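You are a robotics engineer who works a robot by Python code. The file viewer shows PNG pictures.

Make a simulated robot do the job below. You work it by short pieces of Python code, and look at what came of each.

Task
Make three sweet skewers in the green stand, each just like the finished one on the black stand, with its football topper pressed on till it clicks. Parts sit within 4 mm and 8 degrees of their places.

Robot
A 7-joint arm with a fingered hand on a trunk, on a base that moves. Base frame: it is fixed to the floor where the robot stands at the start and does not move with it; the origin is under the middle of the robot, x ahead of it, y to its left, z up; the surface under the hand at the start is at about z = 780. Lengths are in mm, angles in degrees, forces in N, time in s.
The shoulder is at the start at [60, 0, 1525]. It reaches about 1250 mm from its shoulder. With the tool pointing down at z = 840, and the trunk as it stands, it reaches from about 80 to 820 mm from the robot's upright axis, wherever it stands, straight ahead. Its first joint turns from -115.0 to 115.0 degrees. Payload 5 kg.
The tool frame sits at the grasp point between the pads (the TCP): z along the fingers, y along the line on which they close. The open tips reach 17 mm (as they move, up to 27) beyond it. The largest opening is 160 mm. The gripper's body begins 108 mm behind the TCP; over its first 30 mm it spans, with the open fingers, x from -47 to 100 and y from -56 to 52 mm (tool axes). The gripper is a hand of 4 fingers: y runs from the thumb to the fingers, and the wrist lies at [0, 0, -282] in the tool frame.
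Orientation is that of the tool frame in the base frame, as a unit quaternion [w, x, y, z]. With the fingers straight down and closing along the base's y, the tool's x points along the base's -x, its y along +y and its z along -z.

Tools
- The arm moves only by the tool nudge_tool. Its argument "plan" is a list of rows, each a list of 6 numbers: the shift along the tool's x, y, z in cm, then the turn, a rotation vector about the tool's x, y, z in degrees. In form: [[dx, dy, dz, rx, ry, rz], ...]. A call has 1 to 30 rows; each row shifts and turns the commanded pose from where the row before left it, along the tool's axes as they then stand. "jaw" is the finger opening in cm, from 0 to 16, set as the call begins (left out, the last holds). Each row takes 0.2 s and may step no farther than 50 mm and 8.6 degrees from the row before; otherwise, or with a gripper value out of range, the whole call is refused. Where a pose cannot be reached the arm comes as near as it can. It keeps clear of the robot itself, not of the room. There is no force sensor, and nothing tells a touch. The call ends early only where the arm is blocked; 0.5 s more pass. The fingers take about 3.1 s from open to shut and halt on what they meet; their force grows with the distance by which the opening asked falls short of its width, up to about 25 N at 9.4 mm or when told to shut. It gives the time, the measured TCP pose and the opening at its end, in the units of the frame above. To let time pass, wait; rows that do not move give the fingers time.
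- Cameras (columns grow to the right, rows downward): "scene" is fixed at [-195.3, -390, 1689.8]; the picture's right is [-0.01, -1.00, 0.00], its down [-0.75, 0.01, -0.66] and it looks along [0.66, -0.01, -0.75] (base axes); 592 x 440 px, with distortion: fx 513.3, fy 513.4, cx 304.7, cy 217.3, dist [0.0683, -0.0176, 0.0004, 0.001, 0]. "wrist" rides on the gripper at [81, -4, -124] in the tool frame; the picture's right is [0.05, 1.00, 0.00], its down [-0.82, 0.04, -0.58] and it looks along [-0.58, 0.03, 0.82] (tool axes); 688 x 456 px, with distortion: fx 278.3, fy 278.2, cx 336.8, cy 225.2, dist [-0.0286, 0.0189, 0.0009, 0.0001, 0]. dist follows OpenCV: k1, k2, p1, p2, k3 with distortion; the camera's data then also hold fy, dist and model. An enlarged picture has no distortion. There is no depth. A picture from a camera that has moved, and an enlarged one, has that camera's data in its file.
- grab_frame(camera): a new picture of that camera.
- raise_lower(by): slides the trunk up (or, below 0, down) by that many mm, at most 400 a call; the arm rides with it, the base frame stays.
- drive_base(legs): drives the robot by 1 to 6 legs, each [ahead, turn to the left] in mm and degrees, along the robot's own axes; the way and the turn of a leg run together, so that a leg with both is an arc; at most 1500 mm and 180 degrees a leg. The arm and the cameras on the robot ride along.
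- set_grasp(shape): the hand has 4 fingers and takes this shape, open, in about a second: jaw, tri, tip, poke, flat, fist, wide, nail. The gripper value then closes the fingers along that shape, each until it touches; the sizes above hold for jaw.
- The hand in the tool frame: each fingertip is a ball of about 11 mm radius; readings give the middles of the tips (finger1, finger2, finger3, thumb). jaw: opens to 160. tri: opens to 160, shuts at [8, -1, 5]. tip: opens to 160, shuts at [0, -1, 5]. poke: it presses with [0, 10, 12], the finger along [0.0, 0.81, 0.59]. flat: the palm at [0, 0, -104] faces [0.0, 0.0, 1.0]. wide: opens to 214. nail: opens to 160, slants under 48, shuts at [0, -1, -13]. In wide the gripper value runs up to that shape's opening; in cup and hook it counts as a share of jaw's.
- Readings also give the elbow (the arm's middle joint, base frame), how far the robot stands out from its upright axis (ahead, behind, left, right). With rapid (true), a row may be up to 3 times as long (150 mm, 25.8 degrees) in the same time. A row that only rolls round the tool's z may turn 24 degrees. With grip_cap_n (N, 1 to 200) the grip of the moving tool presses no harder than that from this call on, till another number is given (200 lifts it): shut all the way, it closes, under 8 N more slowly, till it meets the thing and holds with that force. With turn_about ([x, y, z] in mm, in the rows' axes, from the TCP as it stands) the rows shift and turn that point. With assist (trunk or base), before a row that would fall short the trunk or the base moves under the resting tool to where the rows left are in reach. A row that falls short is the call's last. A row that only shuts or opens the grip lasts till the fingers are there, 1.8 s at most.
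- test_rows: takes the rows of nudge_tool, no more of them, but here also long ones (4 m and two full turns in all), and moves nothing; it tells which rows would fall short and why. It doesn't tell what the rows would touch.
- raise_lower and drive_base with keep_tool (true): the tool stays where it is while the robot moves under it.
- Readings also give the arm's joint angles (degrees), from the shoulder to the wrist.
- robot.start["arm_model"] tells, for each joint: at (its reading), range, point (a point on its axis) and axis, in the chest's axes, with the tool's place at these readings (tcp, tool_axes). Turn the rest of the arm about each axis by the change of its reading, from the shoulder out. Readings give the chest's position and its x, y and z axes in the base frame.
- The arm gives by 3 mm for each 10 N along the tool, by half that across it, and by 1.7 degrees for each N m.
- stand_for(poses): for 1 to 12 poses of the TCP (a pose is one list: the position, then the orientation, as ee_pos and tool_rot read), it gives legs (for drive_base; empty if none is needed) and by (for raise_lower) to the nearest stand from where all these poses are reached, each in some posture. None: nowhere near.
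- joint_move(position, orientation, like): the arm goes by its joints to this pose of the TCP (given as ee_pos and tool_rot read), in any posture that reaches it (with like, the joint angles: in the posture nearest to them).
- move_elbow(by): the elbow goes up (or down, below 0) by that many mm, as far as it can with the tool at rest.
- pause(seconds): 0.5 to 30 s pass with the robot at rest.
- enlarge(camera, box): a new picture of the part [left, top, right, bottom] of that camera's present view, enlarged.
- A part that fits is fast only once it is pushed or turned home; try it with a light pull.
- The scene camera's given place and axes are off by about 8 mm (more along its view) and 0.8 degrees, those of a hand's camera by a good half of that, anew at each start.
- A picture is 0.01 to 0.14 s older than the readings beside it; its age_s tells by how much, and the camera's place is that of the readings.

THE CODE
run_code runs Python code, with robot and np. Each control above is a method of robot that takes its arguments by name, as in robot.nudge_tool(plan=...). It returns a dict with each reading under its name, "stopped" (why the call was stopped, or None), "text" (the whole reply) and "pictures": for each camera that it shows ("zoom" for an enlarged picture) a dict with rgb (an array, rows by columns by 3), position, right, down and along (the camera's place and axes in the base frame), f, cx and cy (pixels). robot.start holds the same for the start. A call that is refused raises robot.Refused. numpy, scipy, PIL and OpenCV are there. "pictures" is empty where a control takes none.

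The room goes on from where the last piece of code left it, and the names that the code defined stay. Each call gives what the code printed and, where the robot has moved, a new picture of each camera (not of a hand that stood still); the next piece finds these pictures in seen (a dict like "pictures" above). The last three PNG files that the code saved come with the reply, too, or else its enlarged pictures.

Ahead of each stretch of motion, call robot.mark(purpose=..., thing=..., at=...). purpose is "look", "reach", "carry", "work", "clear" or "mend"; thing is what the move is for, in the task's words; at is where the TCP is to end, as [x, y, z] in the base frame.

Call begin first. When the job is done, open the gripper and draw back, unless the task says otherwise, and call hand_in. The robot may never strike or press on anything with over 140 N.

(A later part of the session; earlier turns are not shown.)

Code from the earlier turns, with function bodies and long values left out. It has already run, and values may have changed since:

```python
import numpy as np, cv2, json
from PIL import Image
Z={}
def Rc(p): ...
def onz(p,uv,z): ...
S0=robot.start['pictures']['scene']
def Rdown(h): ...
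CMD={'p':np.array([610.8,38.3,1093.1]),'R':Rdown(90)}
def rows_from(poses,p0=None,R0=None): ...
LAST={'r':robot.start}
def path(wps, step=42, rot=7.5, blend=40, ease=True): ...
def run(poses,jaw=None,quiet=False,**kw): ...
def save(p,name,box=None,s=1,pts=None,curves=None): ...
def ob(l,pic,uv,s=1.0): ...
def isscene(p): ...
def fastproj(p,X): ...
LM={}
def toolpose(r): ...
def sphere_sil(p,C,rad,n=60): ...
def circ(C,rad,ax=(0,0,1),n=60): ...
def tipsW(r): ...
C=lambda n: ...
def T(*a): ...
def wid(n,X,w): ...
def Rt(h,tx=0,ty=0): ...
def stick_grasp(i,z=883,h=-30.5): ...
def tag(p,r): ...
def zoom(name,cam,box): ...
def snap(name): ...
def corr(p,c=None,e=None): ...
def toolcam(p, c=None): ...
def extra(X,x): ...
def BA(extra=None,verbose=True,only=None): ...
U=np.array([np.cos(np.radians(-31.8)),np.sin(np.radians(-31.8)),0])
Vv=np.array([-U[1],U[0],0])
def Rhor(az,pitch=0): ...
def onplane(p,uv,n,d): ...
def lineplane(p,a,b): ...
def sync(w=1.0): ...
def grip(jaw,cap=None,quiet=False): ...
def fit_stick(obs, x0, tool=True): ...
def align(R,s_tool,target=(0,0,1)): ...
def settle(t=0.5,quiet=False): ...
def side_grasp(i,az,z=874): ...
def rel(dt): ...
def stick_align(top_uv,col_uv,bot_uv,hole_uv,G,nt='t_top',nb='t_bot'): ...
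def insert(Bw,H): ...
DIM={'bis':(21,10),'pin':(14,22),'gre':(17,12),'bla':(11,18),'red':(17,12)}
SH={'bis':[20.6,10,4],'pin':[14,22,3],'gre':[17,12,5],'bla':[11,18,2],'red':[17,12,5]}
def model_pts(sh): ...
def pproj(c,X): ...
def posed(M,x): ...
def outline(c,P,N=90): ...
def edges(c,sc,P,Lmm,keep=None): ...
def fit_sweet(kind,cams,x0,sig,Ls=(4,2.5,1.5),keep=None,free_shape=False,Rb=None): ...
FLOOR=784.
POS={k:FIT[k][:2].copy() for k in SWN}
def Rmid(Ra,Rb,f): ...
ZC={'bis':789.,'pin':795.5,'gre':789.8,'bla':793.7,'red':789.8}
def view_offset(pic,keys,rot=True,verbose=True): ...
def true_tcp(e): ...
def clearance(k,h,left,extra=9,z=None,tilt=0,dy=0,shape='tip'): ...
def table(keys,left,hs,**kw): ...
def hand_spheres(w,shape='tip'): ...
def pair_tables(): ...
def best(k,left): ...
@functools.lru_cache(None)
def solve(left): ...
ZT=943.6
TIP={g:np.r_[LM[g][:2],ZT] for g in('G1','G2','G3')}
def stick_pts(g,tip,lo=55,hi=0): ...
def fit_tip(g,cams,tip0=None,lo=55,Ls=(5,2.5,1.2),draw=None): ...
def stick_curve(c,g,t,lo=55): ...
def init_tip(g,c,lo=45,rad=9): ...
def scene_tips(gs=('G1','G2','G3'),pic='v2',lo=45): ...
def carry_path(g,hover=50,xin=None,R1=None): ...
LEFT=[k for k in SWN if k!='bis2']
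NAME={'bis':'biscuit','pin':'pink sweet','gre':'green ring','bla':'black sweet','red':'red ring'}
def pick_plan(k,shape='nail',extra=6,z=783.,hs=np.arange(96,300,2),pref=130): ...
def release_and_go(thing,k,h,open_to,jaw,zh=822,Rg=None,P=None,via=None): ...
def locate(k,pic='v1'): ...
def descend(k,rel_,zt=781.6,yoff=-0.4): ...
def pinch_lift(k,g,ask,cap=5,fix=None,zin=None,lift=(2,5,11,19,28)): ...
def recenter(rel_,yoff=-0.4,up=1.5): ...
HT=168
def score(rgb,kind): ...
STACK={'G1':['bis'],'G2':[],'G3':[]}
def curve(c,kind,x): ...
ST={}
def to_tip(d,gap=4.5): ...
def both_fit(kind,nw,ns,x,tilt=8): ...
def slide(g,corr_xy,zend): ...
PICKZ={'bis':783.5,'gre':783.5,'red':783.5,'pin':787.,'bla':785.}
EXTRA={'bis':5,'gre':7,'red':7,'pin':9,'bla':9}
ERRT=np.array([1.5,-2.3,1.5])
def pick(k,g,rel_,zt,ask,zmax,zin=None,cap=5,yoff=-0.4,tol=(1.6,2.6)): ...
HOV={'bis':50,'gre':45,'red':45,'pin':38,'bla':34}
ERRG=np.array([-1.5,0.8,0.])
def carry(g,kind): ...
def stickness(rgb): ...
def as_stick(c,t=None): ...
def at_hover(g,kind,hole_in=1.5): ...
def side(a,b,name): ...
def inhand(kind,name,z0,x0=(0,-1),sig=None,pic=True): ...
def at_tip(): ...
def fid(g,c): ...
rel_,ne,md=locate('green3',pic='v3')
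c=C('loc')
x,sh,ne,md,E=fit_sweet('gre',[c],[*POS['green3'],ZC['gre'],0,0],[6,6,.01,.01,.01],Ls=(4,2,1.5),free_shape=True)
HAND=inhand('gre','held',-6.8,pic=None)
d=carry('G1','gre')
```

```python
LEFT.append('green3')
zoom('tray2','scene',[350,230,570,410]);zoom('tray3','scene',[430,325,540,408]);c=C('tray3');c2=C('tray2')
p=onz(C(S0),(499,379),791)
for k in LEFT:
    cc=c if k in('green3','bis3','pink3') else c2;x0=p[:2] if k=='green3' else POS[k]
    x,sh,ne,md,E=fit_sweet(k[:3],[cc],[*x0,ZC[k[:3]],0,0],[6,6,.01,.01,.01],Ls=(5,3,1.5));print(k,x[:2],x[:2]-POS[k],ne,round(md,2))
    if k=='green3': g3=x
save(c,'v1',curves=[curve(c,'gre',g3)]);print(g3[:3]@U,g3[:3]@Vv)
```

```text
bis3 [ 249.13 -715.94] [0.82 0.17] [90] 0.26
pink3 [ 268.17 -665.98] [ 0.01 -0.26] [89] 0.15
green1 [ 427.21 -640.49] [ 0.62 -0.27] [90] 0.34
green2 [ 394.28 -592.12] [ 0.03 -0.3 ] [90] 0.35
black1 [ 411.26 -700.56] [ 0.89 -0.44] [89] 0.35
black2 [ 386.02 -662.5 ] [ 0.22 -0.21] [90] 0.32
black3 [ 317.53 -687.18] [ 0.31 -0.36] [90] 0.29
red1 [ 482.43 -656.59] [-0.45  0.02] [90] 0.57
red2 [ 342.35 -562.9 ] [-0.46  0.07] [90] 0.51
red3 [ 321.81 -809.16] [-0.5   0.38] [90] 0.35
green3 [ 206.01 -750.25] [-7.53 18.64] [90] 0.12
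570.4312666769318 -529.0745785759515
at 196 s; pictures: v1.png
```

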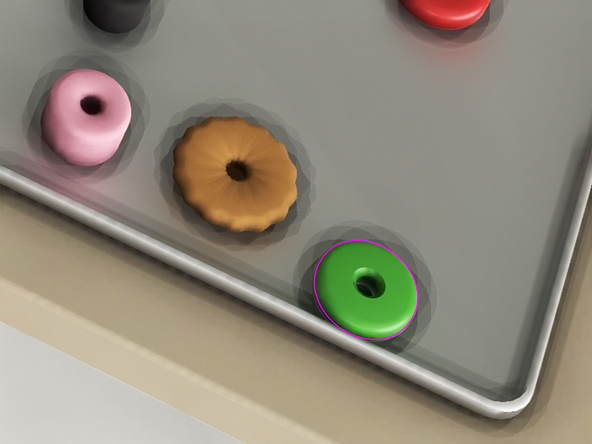

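```python
zoom('g3z','scene',[478,363,520,395]);zoom('r3z','scene',[491,306,533,338]);save(Z['v_top'],'v1',box=[300,200,480,452],s=3);side(Z['g3z']['rgb'],Z['r3z']['rgb'],'v2');save(Z['y_all'],'v3',box=[130,10,240,130],s=5);
```

```text
at 196 s; pictures: v1.png, v2.png, v3.png
```

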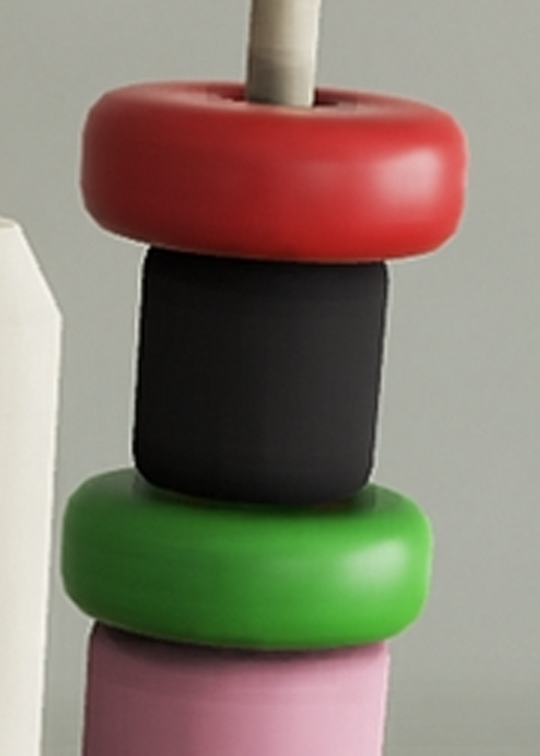

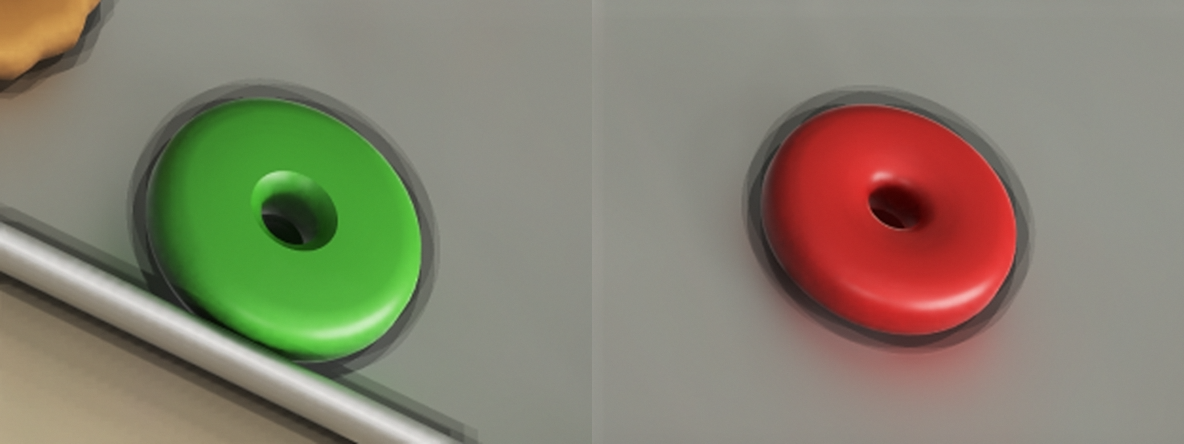

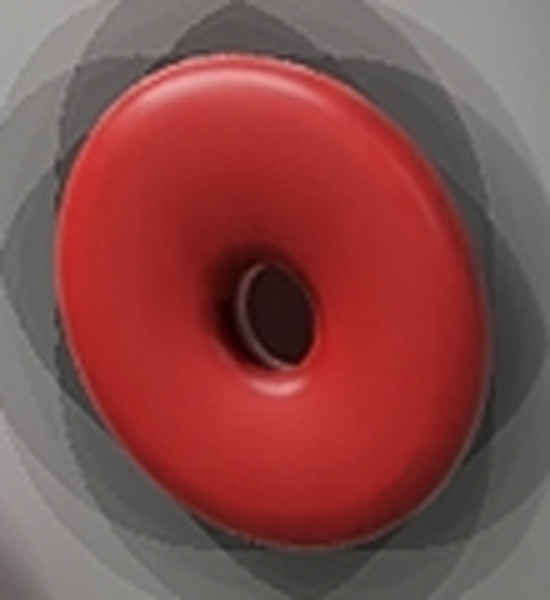

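```python
POS['green3']=g3[:2].copy()
DIM['gre']=(16.7,12);DIM['red']=(16.7,12)
def detail(k,h,**kw):
    out={o:round(float(min(clearance(k,h,[o],**kw))),1) for o in LEFT if o!=k};rim=clearance(k,h,[],**kw)
    return 'rim',np.round(rim,1),{o:v for o,v in out.items() if v<min(rim)-0.05 and v<6}
for k in ['green1','green2','green3','bis3']:
    res=[]
    for h in np.arange(94,330,2):
        for dy in (-1.5,0,1.5):
            c=clearance(k,h,LEFT,extra=6,shape='nail',z=783.3,dy=dy);res.append((min(c[0],c[1]+2),h,dy,c))
    res.sort(key=lambda t:-t[0]);seen=[]
    for m,h,dy,c in res:
        if all(abs(h-s)>12 for s in seen):
            seen.append(h);print(k,h,dy,np.round(c,1),detail(k,h,extra=6,shape='nail',z=783.3,dy=dy))
        if len(seen)==4: break
```

```text
green1 100 -1.5 [0.2 1.2] ('rim', array([12. ,  1.2]), {'green2': 0.2})
green1 276 1.5 [-0.2  9. ] ('rim', array([6.4, 9. ]), {'green2': -0.2, 'black1': 0.5})
green1 236 0 [-1.4 16.9] ('rim', array([-1.4, 42. ]), {})
green1 328 -1.5 [-3.4 26.5] ('rim', array([14.3, 26.5]), {'green2': -2.9, 'red1': -3.4})
green2 180 0 [-0.7 -2.1] ('rim', array([-0.7, -2.1]), {})
green2 98 -1.5 [-2.8 25.9] ('rim', array([-2.6, 25.9]), {'black2': -2.8})
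green2 166 -1.5 [-3.4 -1.2] ('rim', array([ 7.8, -1.2]), {'red2': -3.4})
green2 286 1.5 [-3.8 -1.8] ('rim', array([-3.8,  6.1]), {})
green3 150 1.5 [ 2.2 72. ] ('rim', array([ 2.2, 72. ]), {})
green3 136 1.5 [ 1.4 65.5] ('rim', array([ 1.4, 65.5]), {})
green3 164 1.5 [ 1.3 64.9] ('rim', array([ 1.3, 64.9]), {})
green3 308 -1.5 [ 0.2 -0.9] ('rim', array([0.2, 6. ]), {'red3': -0.9})
bis3 98 -1.5 [-0.2  4. ] ('rim', array([-0.2,  4. ]), {})
bis3 276 1.5 [-2.9  1.6] ('rim', array([-2.9,  1.6]), {})
bis3 188 -1.5 [-3.6 25.1] ('rim', array([-3.6, 25.1]), {})
bis3 112 -1.5 [-3.8 26.2] ('rim', array([-3.8, 26.2]), {})
at 196 s; pictures: none, as the robot has not moved
```

```python
def go_tray(k,h,jaw,zh=822,purpose='reach'):
    p0=CMD['p'].copy();R0=CMD['R'];R1=Rdown(h);H=np.r_[POS[k],zh]-ERRT
    w2=np.r_[(LM['G3']-Vv*90)[:2],980];w3=H+[0,0,62]+(w2-H)*[.07,.07,0]
    ps=path([(w2,Rmid(R0,R1,.15)),(w3,R1),(H,R1)],step=45,rot=8.3,blend=50)
    t=robot.test_rows(plan=rows_from(ps+[(H-[0,0,42],R1)]))['text'].split('\n')[0];print(t)
    if not t.startswith('every'): return None
    robot.mark(purpose=purpose,thing=NAME[k[:3]],at=[*POS[k].tolist(),783])
    return run(ps+[ps[-1]]*2,jaw=jaw)
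ERRT=np.array([0.8,-3,1.5])
r=go_tray('green1',100,40,purpose='mend')
if r: rel_,ne,md=locate('green1',pic='v3')
```

```text
every row is in reach
t 200.6 pos [ 426.8 -638.8  820.7] err [ 1.01 -1.59  0.2 ] roterr [ 0.01 -0.11  0.33] w 38.9 stop None
   tips [[30.1, 124.4, -14.7], [-0.3, 31.0, -10.6], [-29.7, 124.9, -15.6], [0.2, -32.4, -13.8]] j [35.8, 83.7, -38.5, 78.7, 67.4, 42.2, 158.3] chest z 1412.1
green1 seen at [ 426.44 -641.46] vs map [-0.15 -1.25] in tool [ 0.82 -2.55 30.91] [90] 0.18
at 201 s; pictures: scene, wrist, v3.png
```

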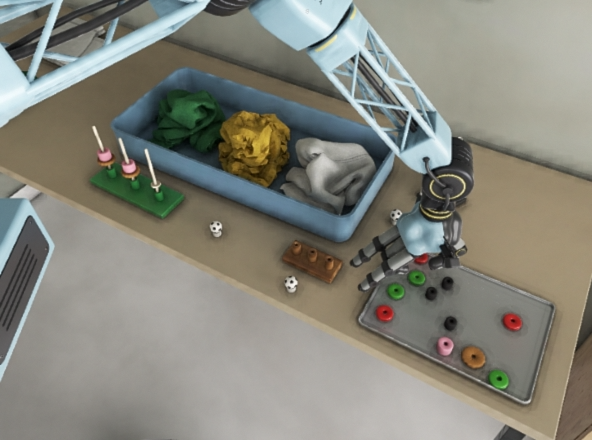

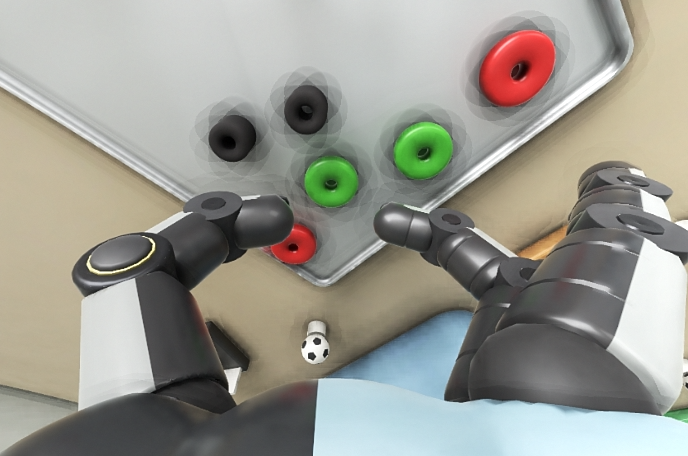

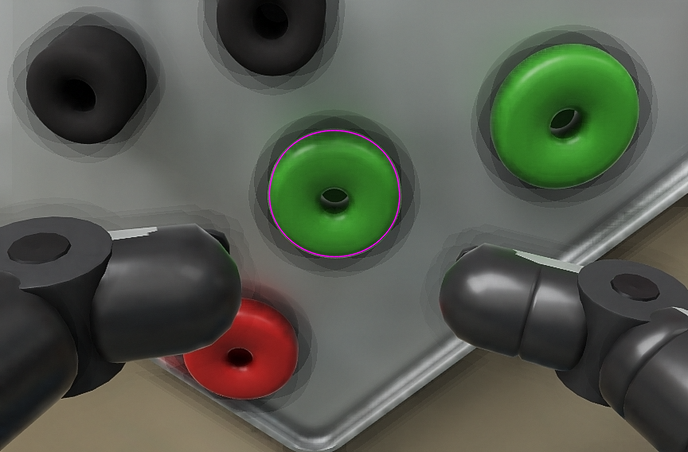

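```python
r=descend('green1',rel_,781.8,0.3);rel_,ne,md=locate('green1',pic='v2')
zoom('pre','wrist',[270,150,400,270]);
```

```text
t 202.3 pos [ 426.8 -641.   782.1] err [ 1.31 -0.84  0.5 ] roterr [-0.1  -0.12  0.44] w 39.3 stop None
   tips [[30.1, 124.4, -14.7], [0.8, 30.7, -12.3], [-29.7, 124.9, -15.6], [0.2, -32.4, -13.8]] j [37.1, 87.3, -37.5, 74.8, 67.7, 41.1, 159.1] chest z 1412.1
green1 seen at [ 426.35 -640.75] vs map [-0.24 -0.54] in tool [ 0.35  0.45 -7.85] [90] 0.05
at 202 s; pictures: scene, wrist, v2.png
```

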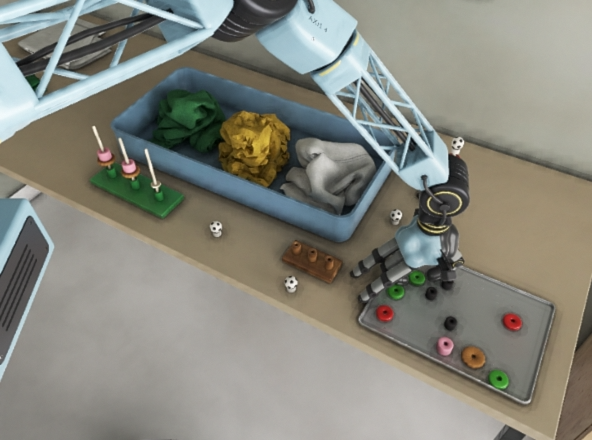

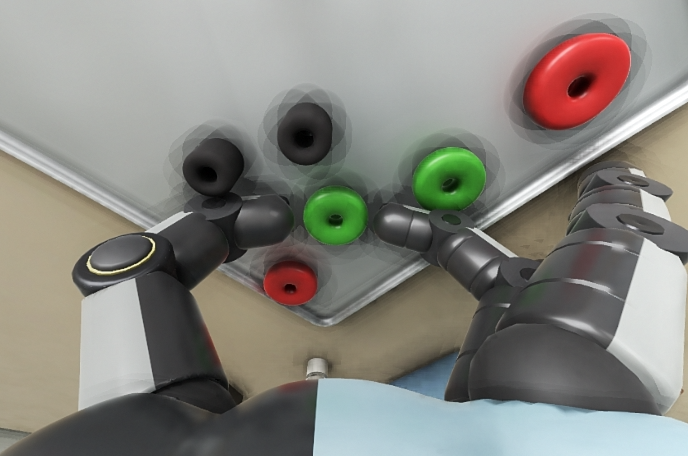

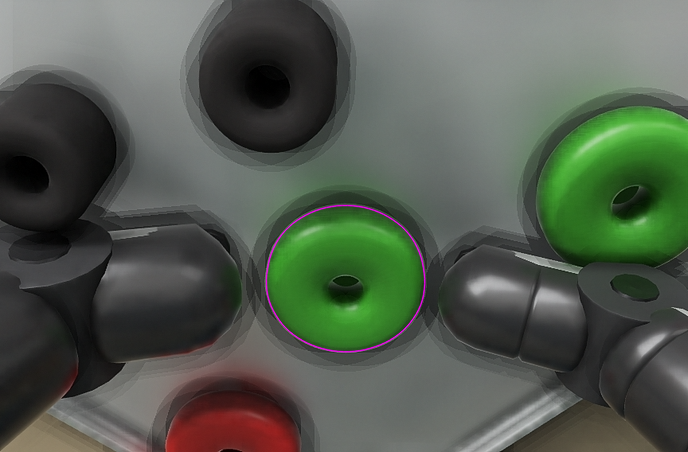

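```python
R=CMD['R'];P=CMD['p'].copy();SER=[]
def shot(): SER.append((LAST['r'],robot.enlarge(camera='wrist',box=[270,150,400,270])['pictures']['zoom']))
shot();grip(22,3,quiet=True);shot()
robot.mark(purpose='carry',thing='green ring',at=[*LM['G1'][:2].tolist(),880])
run([(P+[0,0,z],R) for z in (0,0,0.8,2,5,9,13,16)],quiet=True);shot()
for i in range(4): settle(0.6,quiet=True);shot()
def series(kind,z0):
    ims=[]
    for r,p in SER:
        tc=toolcam(p);x,sh,ne,md,E=fit_sweet(kind,[tc],[0,-1,z0,0,0],(4,4,3,5,5),Ls=(5,2.5,1.5));x2=fit_sweet(kind,[tc],[0,-1,z0,0,0],(4,4,.01,5,5),Ls=(5,2.5,1.5))[0]
        print(r['t'],'z',r['ee_pos'][2],'w',r['gripper_width'],r['fingertips'],'fit',x,'| z fixed',x2[:2],ne)
        ims.append(cv2.resize(p['rgb'][40:420,100:590].astype(np.uint8),None,fx=.6,fy=.6,interpolation=cv2.INTER_AREA))
    while len(ims)%4: ims.append(ims[0]*0)
    Image.fromarray(np.vstack([np.hstack(ims[i:i+4]) for i in range(0,len(ims),4)])).save('v1.png')
series('gre',-7.5)
```

```text
202.3 z 782.1 w 39.3 [[30.1, 124.4, -14.7], [0.8, 30.7, -12.3], [-29.7, 124.9, -15.6], [0.2, -32.4, -13.8]] fit [ 0.36  0.46 -7.89 -0.98 -0.05] | z fixed [0.12 0.46] [88]
203.0 z 781.9 w 31.9 [[30.1, 124.4, -14.7], [0.0, 24.9, -12.5], [-29.7, 124.9, -15.6], [0.3, -28.3, -14.5]] fit [ 0.09 -0.34 -7.66 -1.77 -0.81] | z fixed [-0.01 -0.33] [76]
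204.9 z 798.1 w 25.3 [[29.8, 111.3, -4.3], [-0.4, 21.4, -11.8], [-30.0, 111.2, -3.8], [-0.3, -26.4, -13.7]] fit [ 0.71 -1.69 -4.9  -1.68 -0.61] | z fixed [ 2.25 -1.7 ] [75]
205.5 z 797.8 w 25.2 [[29.8, 111.3, -4.3], [-0.4, 21.4, -11.8], [-30.0, 111.2, -3.8], [-0.3, -26.4, -13.7]] fit [ 0.7  -1.69 -4.86 -1.69 -0.55] | z fixed [ 2.27 -1.69] [75]
206.1 z 797.7 w 25.2 [[29.8, 111.3, -4.3], [-0.4, 21.4, -11.8], [-30.0, 111.2, -3.8], [-0.3, -26.4, -13.7]] fit [ 0.6  -1.67 -4.68 -1.71 -0.85] | z fixed [ 2.27 -1.67] [75]
206.7 z 797.7 w 25.2 [[29.8, 111.3, -4.3], [-0.4, 21.4, -11.8], [-30.0, 111.2, -3.8], [-0.3, -26.4, -13.7]] fit [ 0.59 -1.68 -4.66 -1.53 -0.86] | z fixed [ 2.27 -1.69] [75]
207.3 z 797.7 w 25.2 [[29.8, 111.3, -4.3], [-0.4, 21.4, -11.8], [-30.0, 111.2, -3.8], [-0.3, -26.4, -13.7]] fit [ 0.61 -1.68 -4.7  -1.59 -0.83] | z fixed [ 2.27 -1.7 ] [75]
at 207 s; pictures: scene, wrist, v1.png
```

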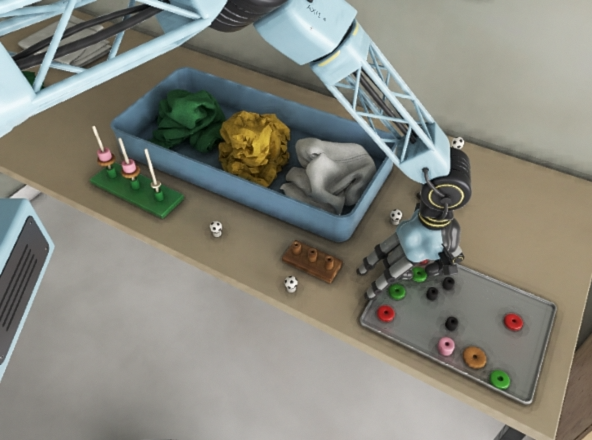

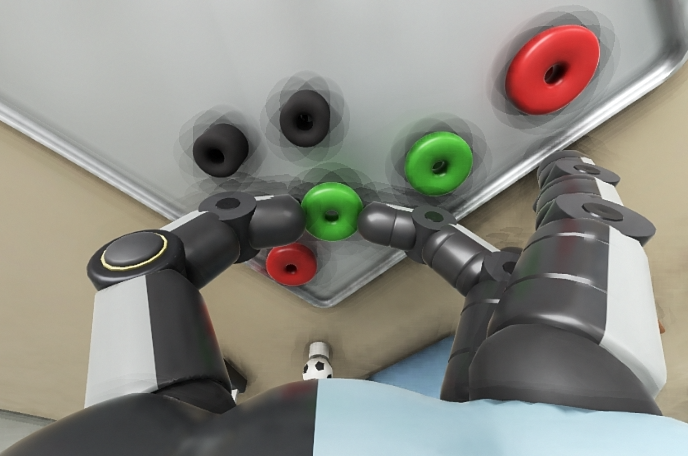

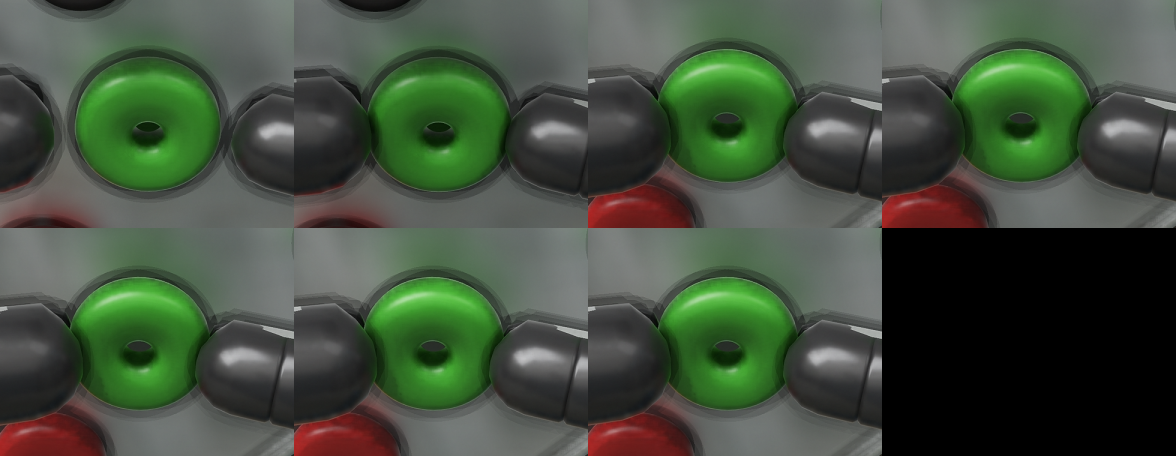

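```python
def UV(u,v,z): return U*u+Vv*v+[0,0,z]
def carry(g,kind,step=40):
    p0=CMD['p'].copy();R0=CMD['R'];R1=Rdown(HT)
    H=TIP[g]+[0,0,HOV[kind]]-R1@np.r_[HAND[:2],0]-ERRG
    w0=np.r_[p0[:2]+0.06*(UV(600,-120,0)-p0)[:2],845];w1=UV(603,-120,868);w2=UV(597,195,max(H[2],984))
    ps=path([(w0,Rmid(R0,R1,.04)),(w1,Rmid(R0,R1,.7)),(UV(598,30,890),Rmid(R0,R1,.92)),(w2,R1),(H,R1)],step=step,rot=7,blend=60)
    if len(ps)>28: run(ps[:10],quiet=True);ps=ps[10:]
    r=run(ps+[ps[-1]]*2);return at_hover(g,kind)
HAND=np.array([0.65,-1.7,-4.8,-1.6,-0.7]);LEFT.remove('green1');TIP['G1']=np.array([743.3,66.6,ZT])
d=carry('G1','gre');print(d)
y,ax=both_fit('gre','hw','hs',ST['x'],tilt=4)
```

```text
t 212.6 pos [744.3  69.9 989.7] err [1.03 3.11 1.1 ] roterr [0.09 0.07 0.23] w 25.2 stop None
   tips [[29.8, 111.3, -4.3], [-0.4, 21.4, -11.8], [-30.0, 111.2, -3.8], [-0.7, -26.7, -14.6]] j [-30.4, 61.8, -34.5, 97.0, 52.7, 38.9, 158.7] chest z 1409.3
tip by scene [743.28  67.02] [137] 0.04
tip by wrist [743.14  67.6 ] minus scene [-0.14  0.58] [126] 0.16
in hand [ 0.93 -0.99 -4.75  1.51 -3.03] [77] 0.04
hole [745.17  68.96 989.68] fid pin [741.41  65.85 862.2   -5.     5.74] 80 0.1
[ -2.06  -1.5  -46.08]
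both [745.13  69.66 992.62   5.5   -1.36] [78, 60] 0.15 in tool [ 0.   -0.93 -2.93] up in tool [ 0.1  0.  -1. ]
at 213 s; pictures: scene, wrist, v3.png, v1.png, v2.png
```

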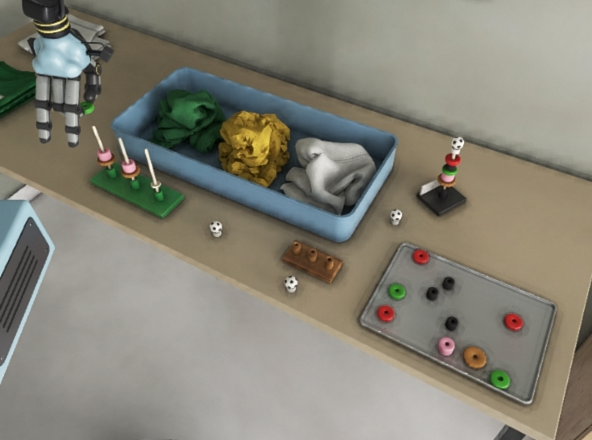

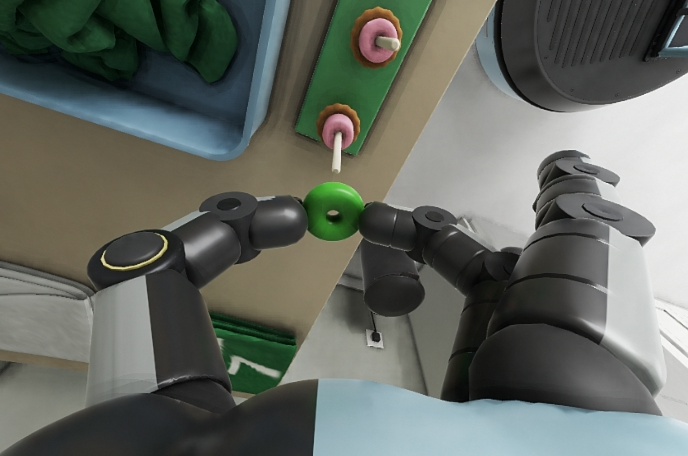

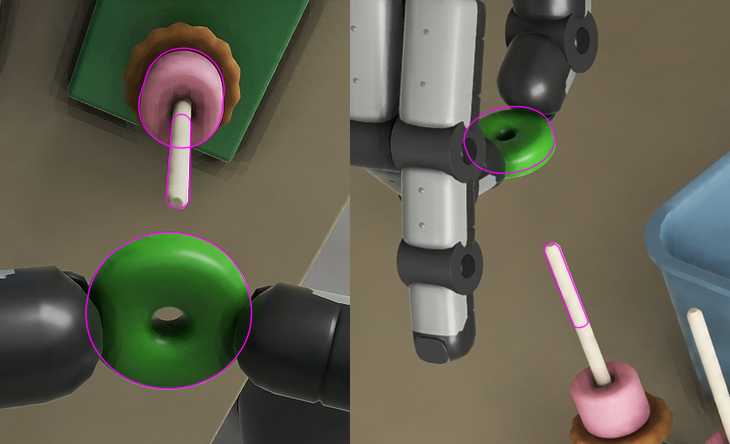

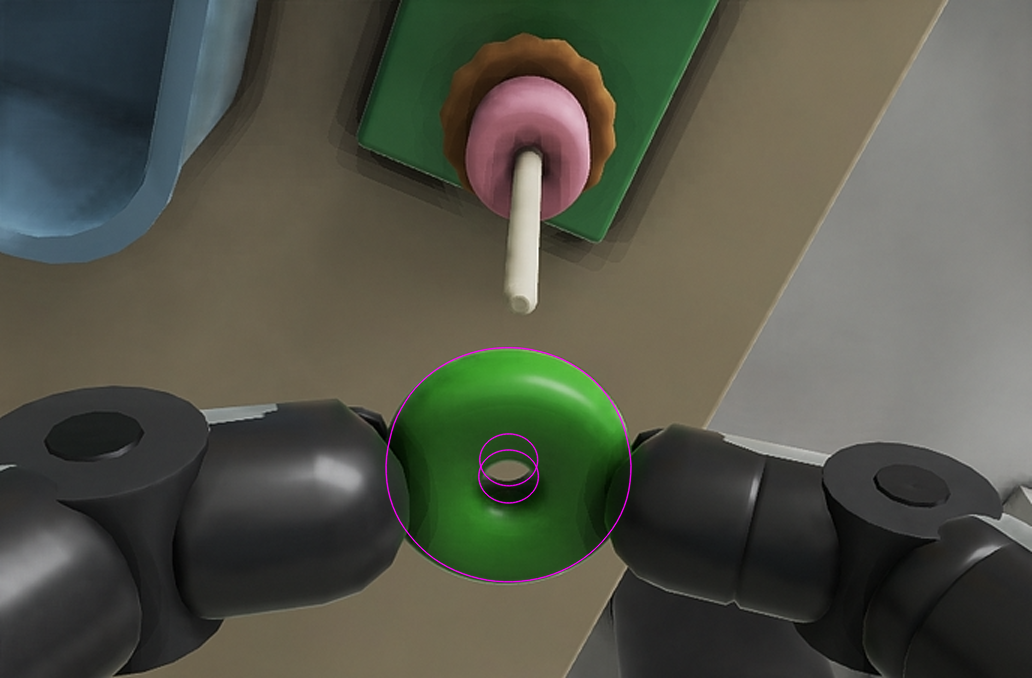

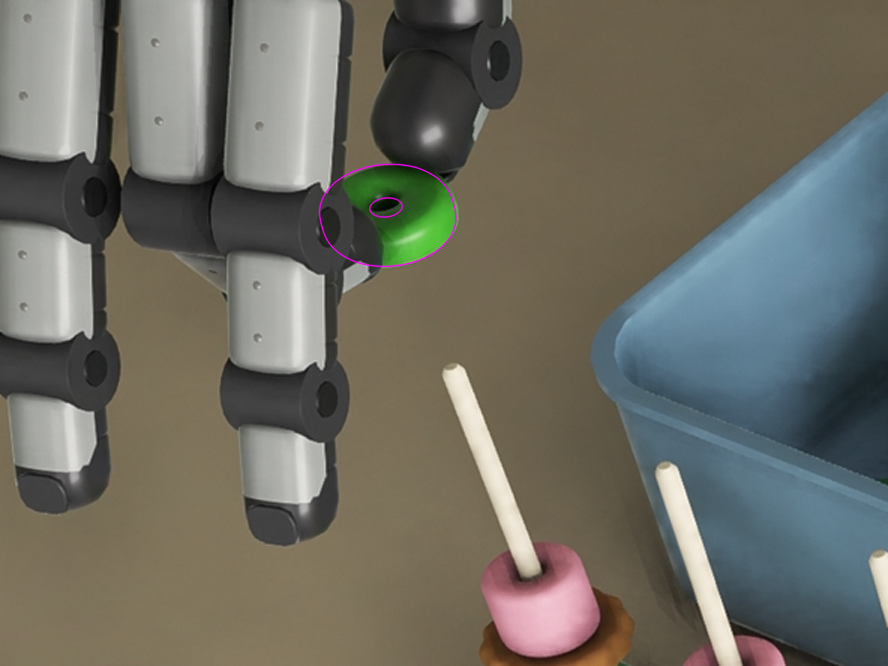

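```python
def thread(d,zend):
    g=ST['g'];r=to_tip(d);d=at_tip();print('left over',d)
    if np.linalg.norm(d[:2])<3.2 and d[2]<-2.5: return slide(g,d,zend)
    print('NOT threaded');return d
r=thread(d,880);save(Z['on'],'v1');
```

```text
t 214.1 pos [738.7  67.2 945.6] err [-2.51  1.91 -1.42] roterr [ 0.07 -0.09  0.23] w 24.3 stop None
   tips [[29.8, 111.3, -4.3], [-0.4, 21.4, -11.8], [-30.0, 111.2, -3.8], [-0.7, -26.7, -14.6]] j [-28.7, 65.0, -31.9, 96.3, 54.9, 35.8, 156.7] chest z 1409.3
by readings [ 3.29  1.25 -1.98] by sight [ 2.92  0.58 -1.98] 79 0.1
left over [ 3.03  0.78 -1.98]
NOT threaded
at 214 s; pictures: scene, wrist, v2.png, v1.png
```

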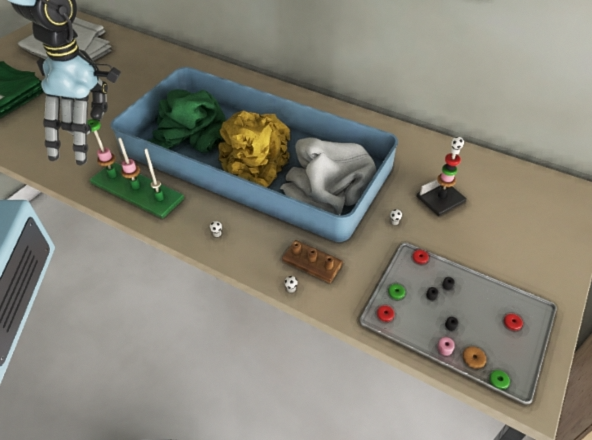

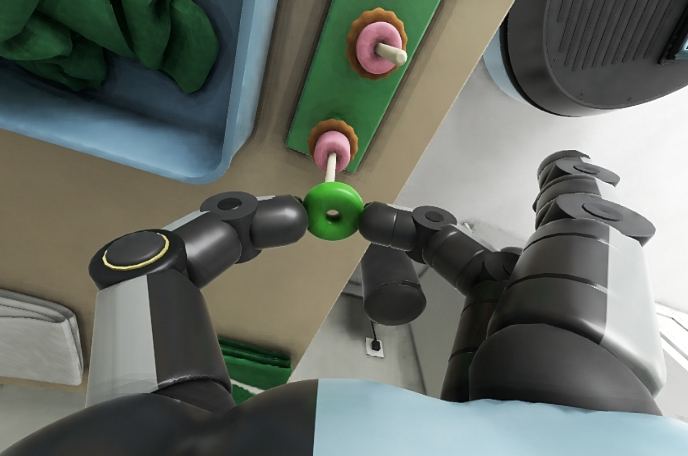

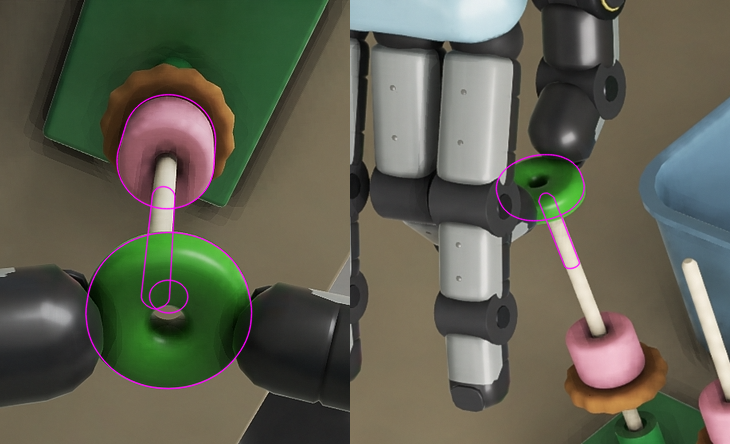

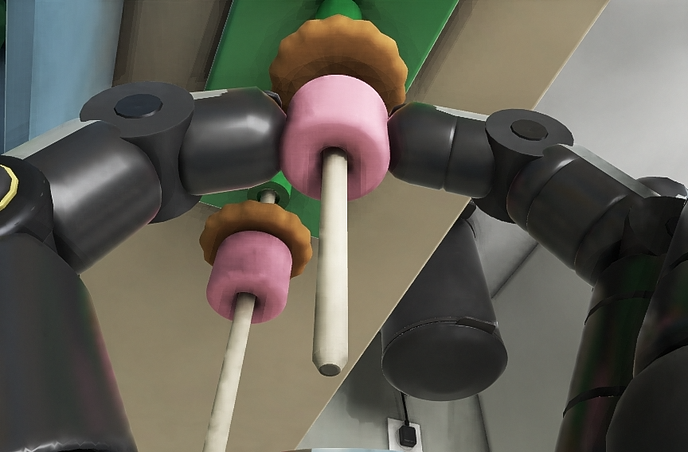

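```python
def to_tip(d,gap=6):
    R=CMD['R'];p0=CMD['p'].copy();err=np.array(LAST['r']['ee_pos'])-p0;d=d+[0,0,gap]+0.8*(err-np.array([-1.7,1.6,-0.3]))
    return run([(p0+d*[min(1,f*2),min(1,f*2),f],R) for f in (0.2,0.5,0.78,0.94,1,1,1)])
def slide(g,corr_xy,zend,zs=(0.5,2,5,9,15)):
    p0=CMD['p'].copy();R=CMD['R'];z0=LAST['r']['ee_pos'][2];D=z0-zend
    lean=np.r_[TIP[g][:2]-LM[g][:2],0];zs=list(zs)
    while zs[-1]<D-1e-6: zs.append(min(D,zs[-1]+(14 if D-zs[-1]>22 else 8)))
    zs=[z for z in zs if z<D]+[D]
    r=run([(p0+np.r_[corr_xy[:2],0]-[0,0,z]-lean*min(1,max(0,z-12)/120),R) for z in zs])
    zoom('on','wrist',[215,150,455,380]);save(Z['on'],'v1');return r
r=slide('G1',r,880,zs=(-0.5,-0.5,1,3,6,10,16))
```

```text
t 217.0 pos [738.1  66.2 880.8] err [-4.65  2.02 -0.62] roterr [ 0.16 -0.02  0.23] w 24.3 stop None
   tips [[29.8, 111.3, -4.3], [-0.4, 21.4, -11.8], [-30.0, 111.2, -3.8], [-0.7, -26.7, -14.6]] j [-26.9, 70.9, -29.4, 92.8, 58.4, 33.1, 154.5] chest z 1409.8
at 217 s; pictures: scene, wrist, v1.png
```

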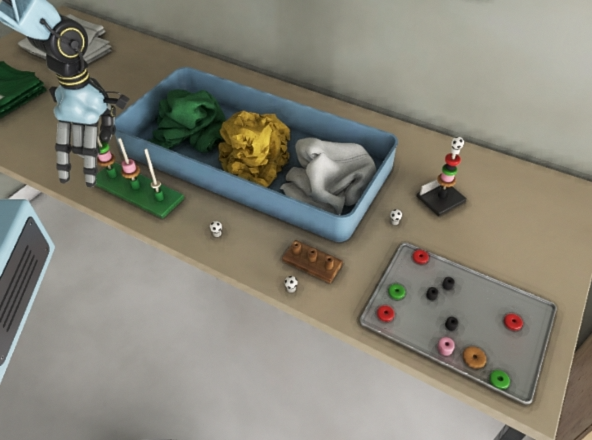

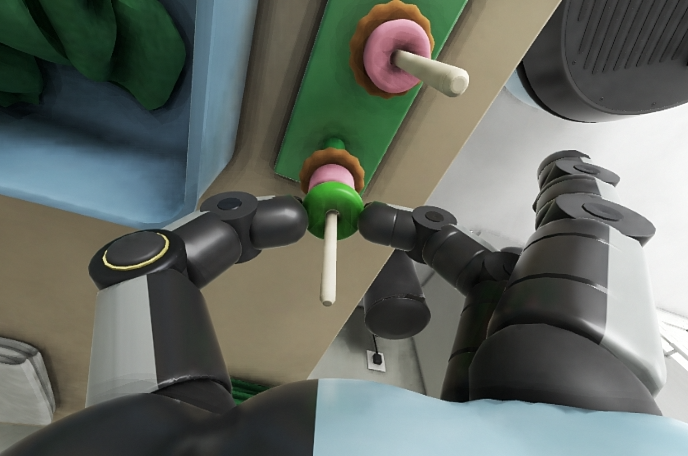

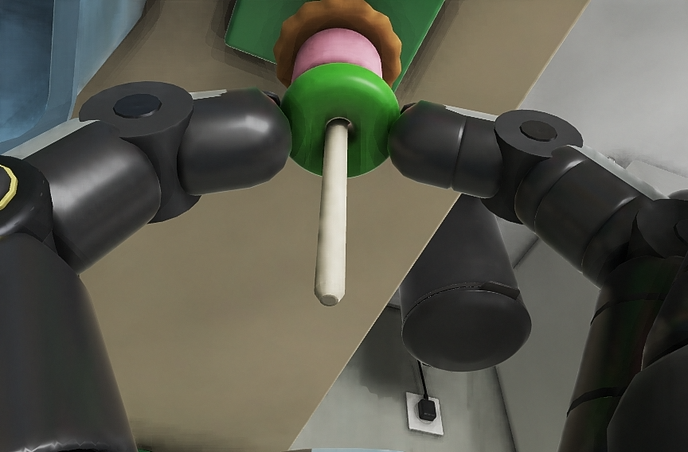

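```python
STACK['G1'].append('gre')
TRAY={'R':np.eye(2),'t':np.zeros(2)} # present -> original tray coordinates
POS0={k:v.copy() for k,v in POS.items()};REF={}
def scene_fit(c,k,x0):
    return fit_sweet(k[:3],[c],[*x0,ZC[k[:3]],0,0],[6,6,.01,.01,.01],Ls=(6,3,1.5))
for k in LEFT: REF[k]=scene_fit(C('tray2'),k,POS[k])[0][:2]
def remap(skip=()):
    zoom('trayN','scene',[350,230,570,410]);c=C('trayN');A=[];B=[]
    for k in LEFT:
        if k in skip: continue
        x,sh,ne,md,E=scene_fit(c,k,POS[k]+REF[k]-POS0[k])
        if ne[0]<60: print(k,'unseen');continue
        POS[k]=POS0[k]+x[:2]-REF[k];A.append(POS[k]);B.append(POS0[k]);print(k,POS[k]-POS0[k],end='; ')
    A=np.array(A);B=np.array(B)
    if len(A)>=2:
        a,b=A.mean(0),B.mean(0);M=(B-b).T@(A-a);th=np.arctan2(M[1,0]-M[0,1],M[0,0]+M[1,1]);Rr=np.array([[np.cos(th),-np.sin(th)],[np.sin(th),np.cos(th)]])
        TRAY['R']=Rr;TRAY['t']=b-Rr@a;print('\ntray turned',-np.degrees(th).round(2),'moved',a-b,'resid',np.abs(A@Rr.T+TRAY['t']-B).max().round(1))
def clearance(k,h,left,extra=9,z=None,tilt=0,dy=0,shape='nail'):
    r,hh=DIM[k[:3]];S,n=hand_spheres(2*r+extra,shape);R=Rt(h,tilt);W=np.r_[POS[k],z]+(S[:,:3]+[0,dy+1,0])@R.T
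    c=np.full(len(S),99.)
    for o in left:
        if o==k: continue
        ro,ho=DIM[o[:3]];cr=SH[o[:3]][2];dr=np.linalg.norm(W[:,:2]-POS[o],axis=1)-(ro-cr);dz=W[:,2]-(FLOOR+ho-cr)
        c=np.minimum(c,np.hypot(np.maximum(dr,0),np.maximum(dz,0))+np.minimum(np.maximum(dr,dz),0)-cr-S[:,3])
    W0_=W[:,:2]@TRAY['R'].T+TRAY['t'];u=W0_@U[:2];v=W0_@Vv[:2]
    ins=np.minimum(np.minimum(u-(544+0.024*(-290-v)),(779+0.026*(-275-v))-u),np.minimum((-258+0.028*(u-575))-v,v-(-587.5+0.027*(u-566))))
    c=np.minimum(c,np.hypot(ins-3,np.maximum(W[:,2]-788.5,0))-3-S[:,3])
    for i in (0,12):
        if ins[i]<3: c[i]=-20
    return c[:n].min(),c[n:].min()
def options(k,left=None,top=4):
    left=LEFT if left is None else left;kw=dict(extra=EXTRA[k[:3]],z=PICKZ[k[:3]]);res=[]
    for h in np.arange(94,310,2):
        c=clearance(k,h,left,**kw);res.append((min(c[0],c[1]+1),h,c))
    res.sort(key=lambda t:-t[0]);seen=[];out=[]
    for m,h,c in res:
        if all(abs(h-s)>14 for s in seen): seen.append(h);out.append('%d:%.1f/%.1f'%(h,*c))
        if len(seen)==top: break
    print(k,out)
remap()
EXTRA.update(gre=6,red=6,bla=8,pin=8)
for k in LEFT: options(k)
```

```text
bis3 [-0.31 -2.29]; pink3 [-0.33 -2.53]; green2 [-0.58 -2.05]; black1 [-0.31 -2.06]; black2 [-0.26 -2.03]; black3 [-0.28 -2.22]; red1 [-0.49 -1.61]; red2 [-0.43 -1.97]; red3 [ 0.01 -1.98]; green3 [-0.28 -2.49]; 
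tray turned 0.14 moved [-0.33 -2.12] resid 0.2
bis3 ['98:-0.3/4.8', '276:-2.9/0.8', '190:-3.5/23.6', '114:-4.5/30.0']
pink3 ['208:1.9/2.7', '100:-0.5/17.3', '274:-0.6/2.1', '224:-0.8/-0.2']
green2 ['120:3.9/9.9', '180:-0.4/-2.1', '300:-0.3/-2.6', '104:-1.6/18.3']
black1 ['194:11.9/7.6', '232:13.7/6.2', '262:5.3/3.2', '170:3.9/5.6']
black2 ['230:12.2/7.2', '246:1.5/18.9', '180:9.0/-1.9', '208:3.0/-2.0']
black3 ['242:19.2/10.6', '122:5.0/3.7', '300:4.5/4.5', '272:21.6/2.9']
red1 ['260:-3.8/-3.2', '220:-3.8/14.3', '244:-4.4/6.5', '94:-6.7/23.1']
red2 ['108:-0.2/50.1', '184:-1.6/28.4', '124:-2.9/38.1', '288:-3.4/1.0']
red3 ['294:20.2/20.8', '274:9.4/10.2', '206:9.3/10.5', '182:20.3/7.3']
green3 ['252:-2.3/38.3', '268:-6.7/24.1', '94:-7.6/14.8', '236:-7.6/42.9']
at 217 s; pictures: 379_zoom.png
```

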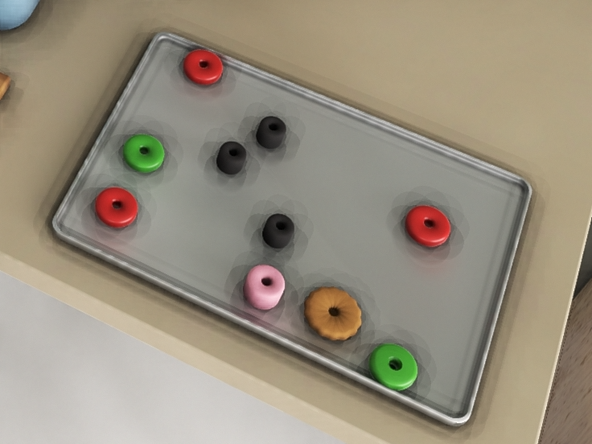

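```python
r=release_and_go('green ring','green2',120,40,40,zh=822)
rel_,ne,md=locate('green2',pic='v3')
def land(k,rel_,zt,zmax,yoff=0.0,tol=(1.5,2.2)):
    r=descend(k,rel_,zt,yoff);rel_,ne,md=locate(k,pic='v2')
    if ne<40 or md>0.45 or np.abs(rel_[:2]).max()>6: print('unsure');return False
    dz=r['ee_pos'][2]-zt
    if abs(rel_[0])>tol[0] or abs(rel_[1]-yoff)>tol[1] or r['ee_pos'][2]>zmax:
        R=CMD['R'];P=CMD['p']+R@np.array([rel_[0],rel_[1]-yoff,0])-[0,0,dz if r['ee_pos'][2]>zmax else 0]
        r=run([(P,R)]*3);rel_,ne,md=locate(k,pic='v2')
        if abs(rel_[0])>2.0 or abs(rel_[1]-yoff)>3 or r['ee_pos'][2]>zmax+0.6: print('not centred');return False
    return True
def flat_pinch(k,g,ask,cap=3,thing=None,at=None):
    R=CMD['R'];P=CMD['p'].copy();SER.clear();shot();grip(ask,cap,quiet=True);shot()
    robot.mark(purpose='carry' if thing is None else 'mend',thing=thing or NAME[k[:3]],at=[*LM[g][:2].tolist(),880] if at is None else at)
    run([(P+[0,0,z],R) for z in (0,0.8,2,5,9,13,17)],quiet=True);shot();settle(0.8,quiet=True);shot()
    series(k[:3],-7);tc=toolcam(SER[-1][1])
    return fit_sweet(k[:3],[tc],[0,-1,-5,0,0],(4,4,1.5,4,4),Ls=(5,2.5,1.5))[0]
if ne>50 and md<0.3 and np.abs(rel_[:2]).max()<7 and land('green2',rel_,781.6,783.2):
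    HAND=flat_pinch('green2','G2',22)
```

```text
t 223.3 pos [ 394.  -591.2  821. ] err [ 1.13 -0.32  0.5 ] roterr [-0.14  0.08  0.38] w 38.9 stop None
   tips [[29.6, 124.7, -14.7], [0.2, 30.3, -11.4], [-30.3, 118.7, -9.4], [-0.3, -33.1, -13.8]] j [35.8, 79.2, -34.4, 89.2, 70.4, 36.0, 130.3] chest z 1409.2
green2 seen at [ 394.1  -593.57] vs map [0.44 0.3 ] in tool [ 0.78 -1.96 31.3 ] [90] 0.26
t 225.0 pos [ 393.4 -592.6  783. ] err [0.23 0.37 1.9 ] roterr [-0.14  0.08  0.38] w 39.3 stop None
   tips [[29.6, 124.7, -14.7], [-0.2, 30.4, -12.1], [-30.3, 118.7, -9.4], [-0.3, -33.1, -13.8]] j [37.1, 82.8, -32.9, 86.0, 71.3, 34.6, 130.3] chest z 1409.2
green2 seen at [ 393.53 -594.27] vs map [-0.13 -0.39] in tool [ 0.53 -1.56 -6.83] [90] 0.23
225.0 z 783.0 w 39.3 [[29.6, 124.7, -14.7], [-0.2, 30.4, -12.1], [-30.3, 118.7, -9.4], [-0.3, -33.1, -13.8]] fit [ 1.13 -1.55 -7.98  0.55 -1.04] | z fixed [ 0.54 -1.54] [90]
225.7 z 781.9 w 31.7 [[29.6, 124.7, -14.7], [0.6, 25.8, -11.8], [-30.3, 118.7, -9.4], [0.2, -28.1, -14.7]] fit [ 0.44 -0.26 -7.33  0.62 -2.55] | z fixed [ 0.24 -0.25] [86]
227.5 z 799.3 w 29.8 [[29.9, 111.6, -4.4], [0.7, 23.9, -12.2], [-29.6, 110.9, -3.9], [0.2, -28.1, -14.7]] fit [ 0.89 -1.23 -8.18 -0.54 -1.98] | z fixed [ 0.2 -1.2] [86]
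228.3 z 799.1 w 29.8 [[29.9, 111.6, -4.4], [0.7, 23.9, -12.2], [-29.6, 110.9, -3.9], [0.2, -28.1, -14.7]] fit [ 0.95 -1.24 -8.26 -0.58 -1.8 ] | z fixed [ 0.2 -1.2] [85]
at 228 s; pictures: scene, wrist, v3.png, v2.png, v1.png
```

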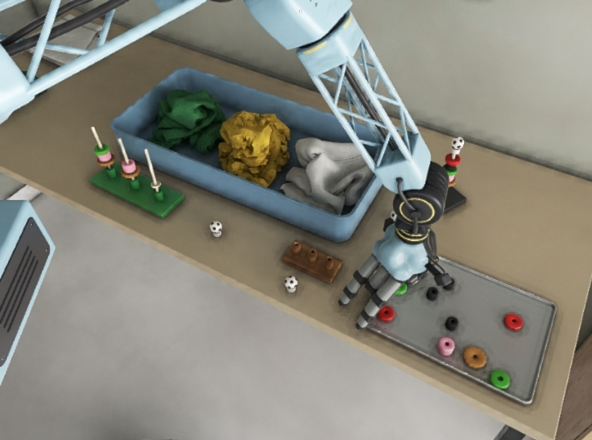

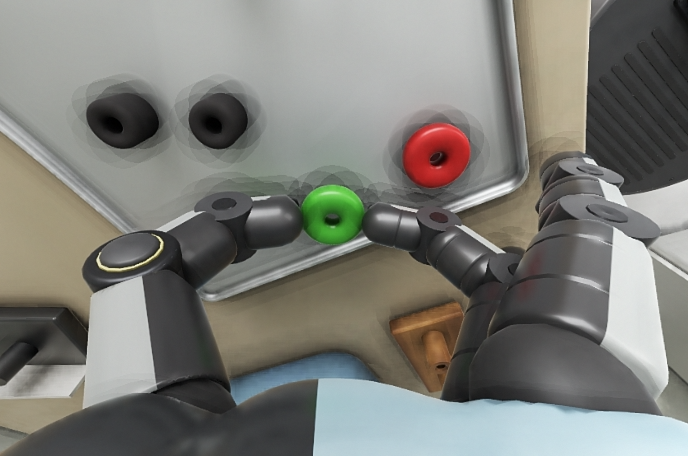

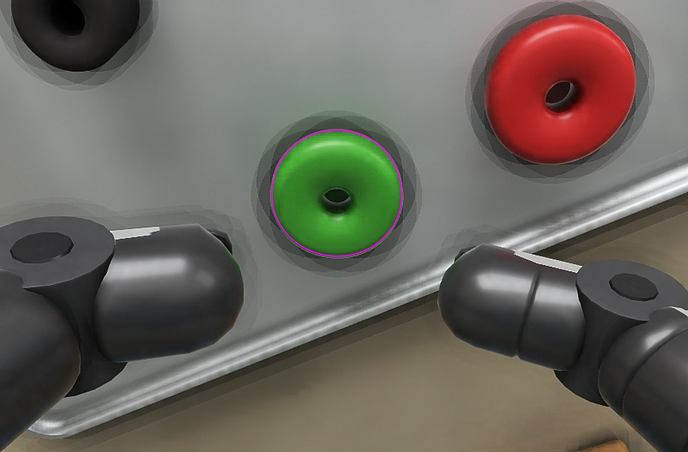

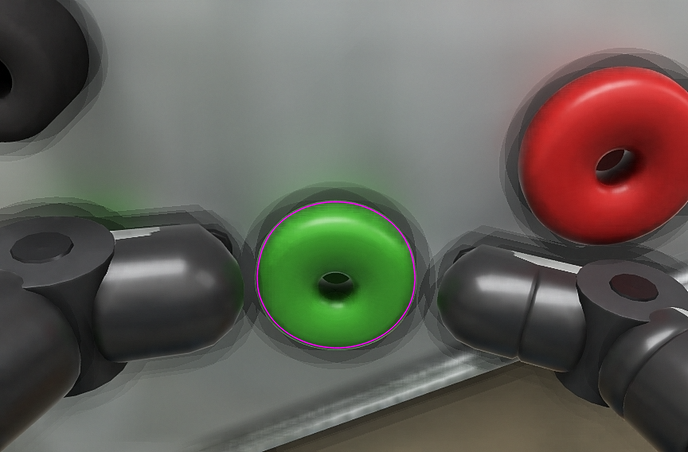

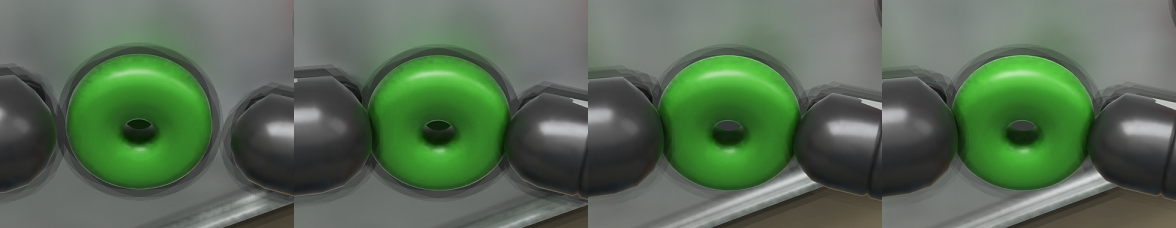

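```python
LEFT.remove('green2');HAND=np.array([0.7,-1.2,-7.9,0,-1.5]);TIP['G2']=np.r_[LM['G2'][:2]+[1,0],ZT];ERRG=np.array([-0.5,2,0.])
d=carry('G2','gre');print(d)
```

```text
t 233.0 pos [697.2  -1.  988.5] err [-3.55  0.46 -0.1 ] roterr [-0.09 -0.07  0.39] w 22.2 stop None
   tips [[30.1, 125.3, -15.0], [0.9, 20.5, -12.1], [-30.1, 124.6, -14.3], [0.0, -23.5, -14.1]] j [-25.7, 59.1, -33.9, 105.1, 57.0, 34.7, 146.8] chest z 1409.8
tip by scene [700.74   0.34] [135] 0.07
tip by wrist [699.78   0.79] minus scene [-0.96  0.45] [126] 0.11
in hand [ 5.04  3.77 -7.89  0.64 -0.5 ] [14] 0.29
hole [692.6   -5.31 991.8 ] fid pin [699.84   0.12 862.2   -1.2    0.06] 72 0.11
[  7.18   6.11 -48.2 ]
at 233 s; pictures: scene, wrist, v3.png
```

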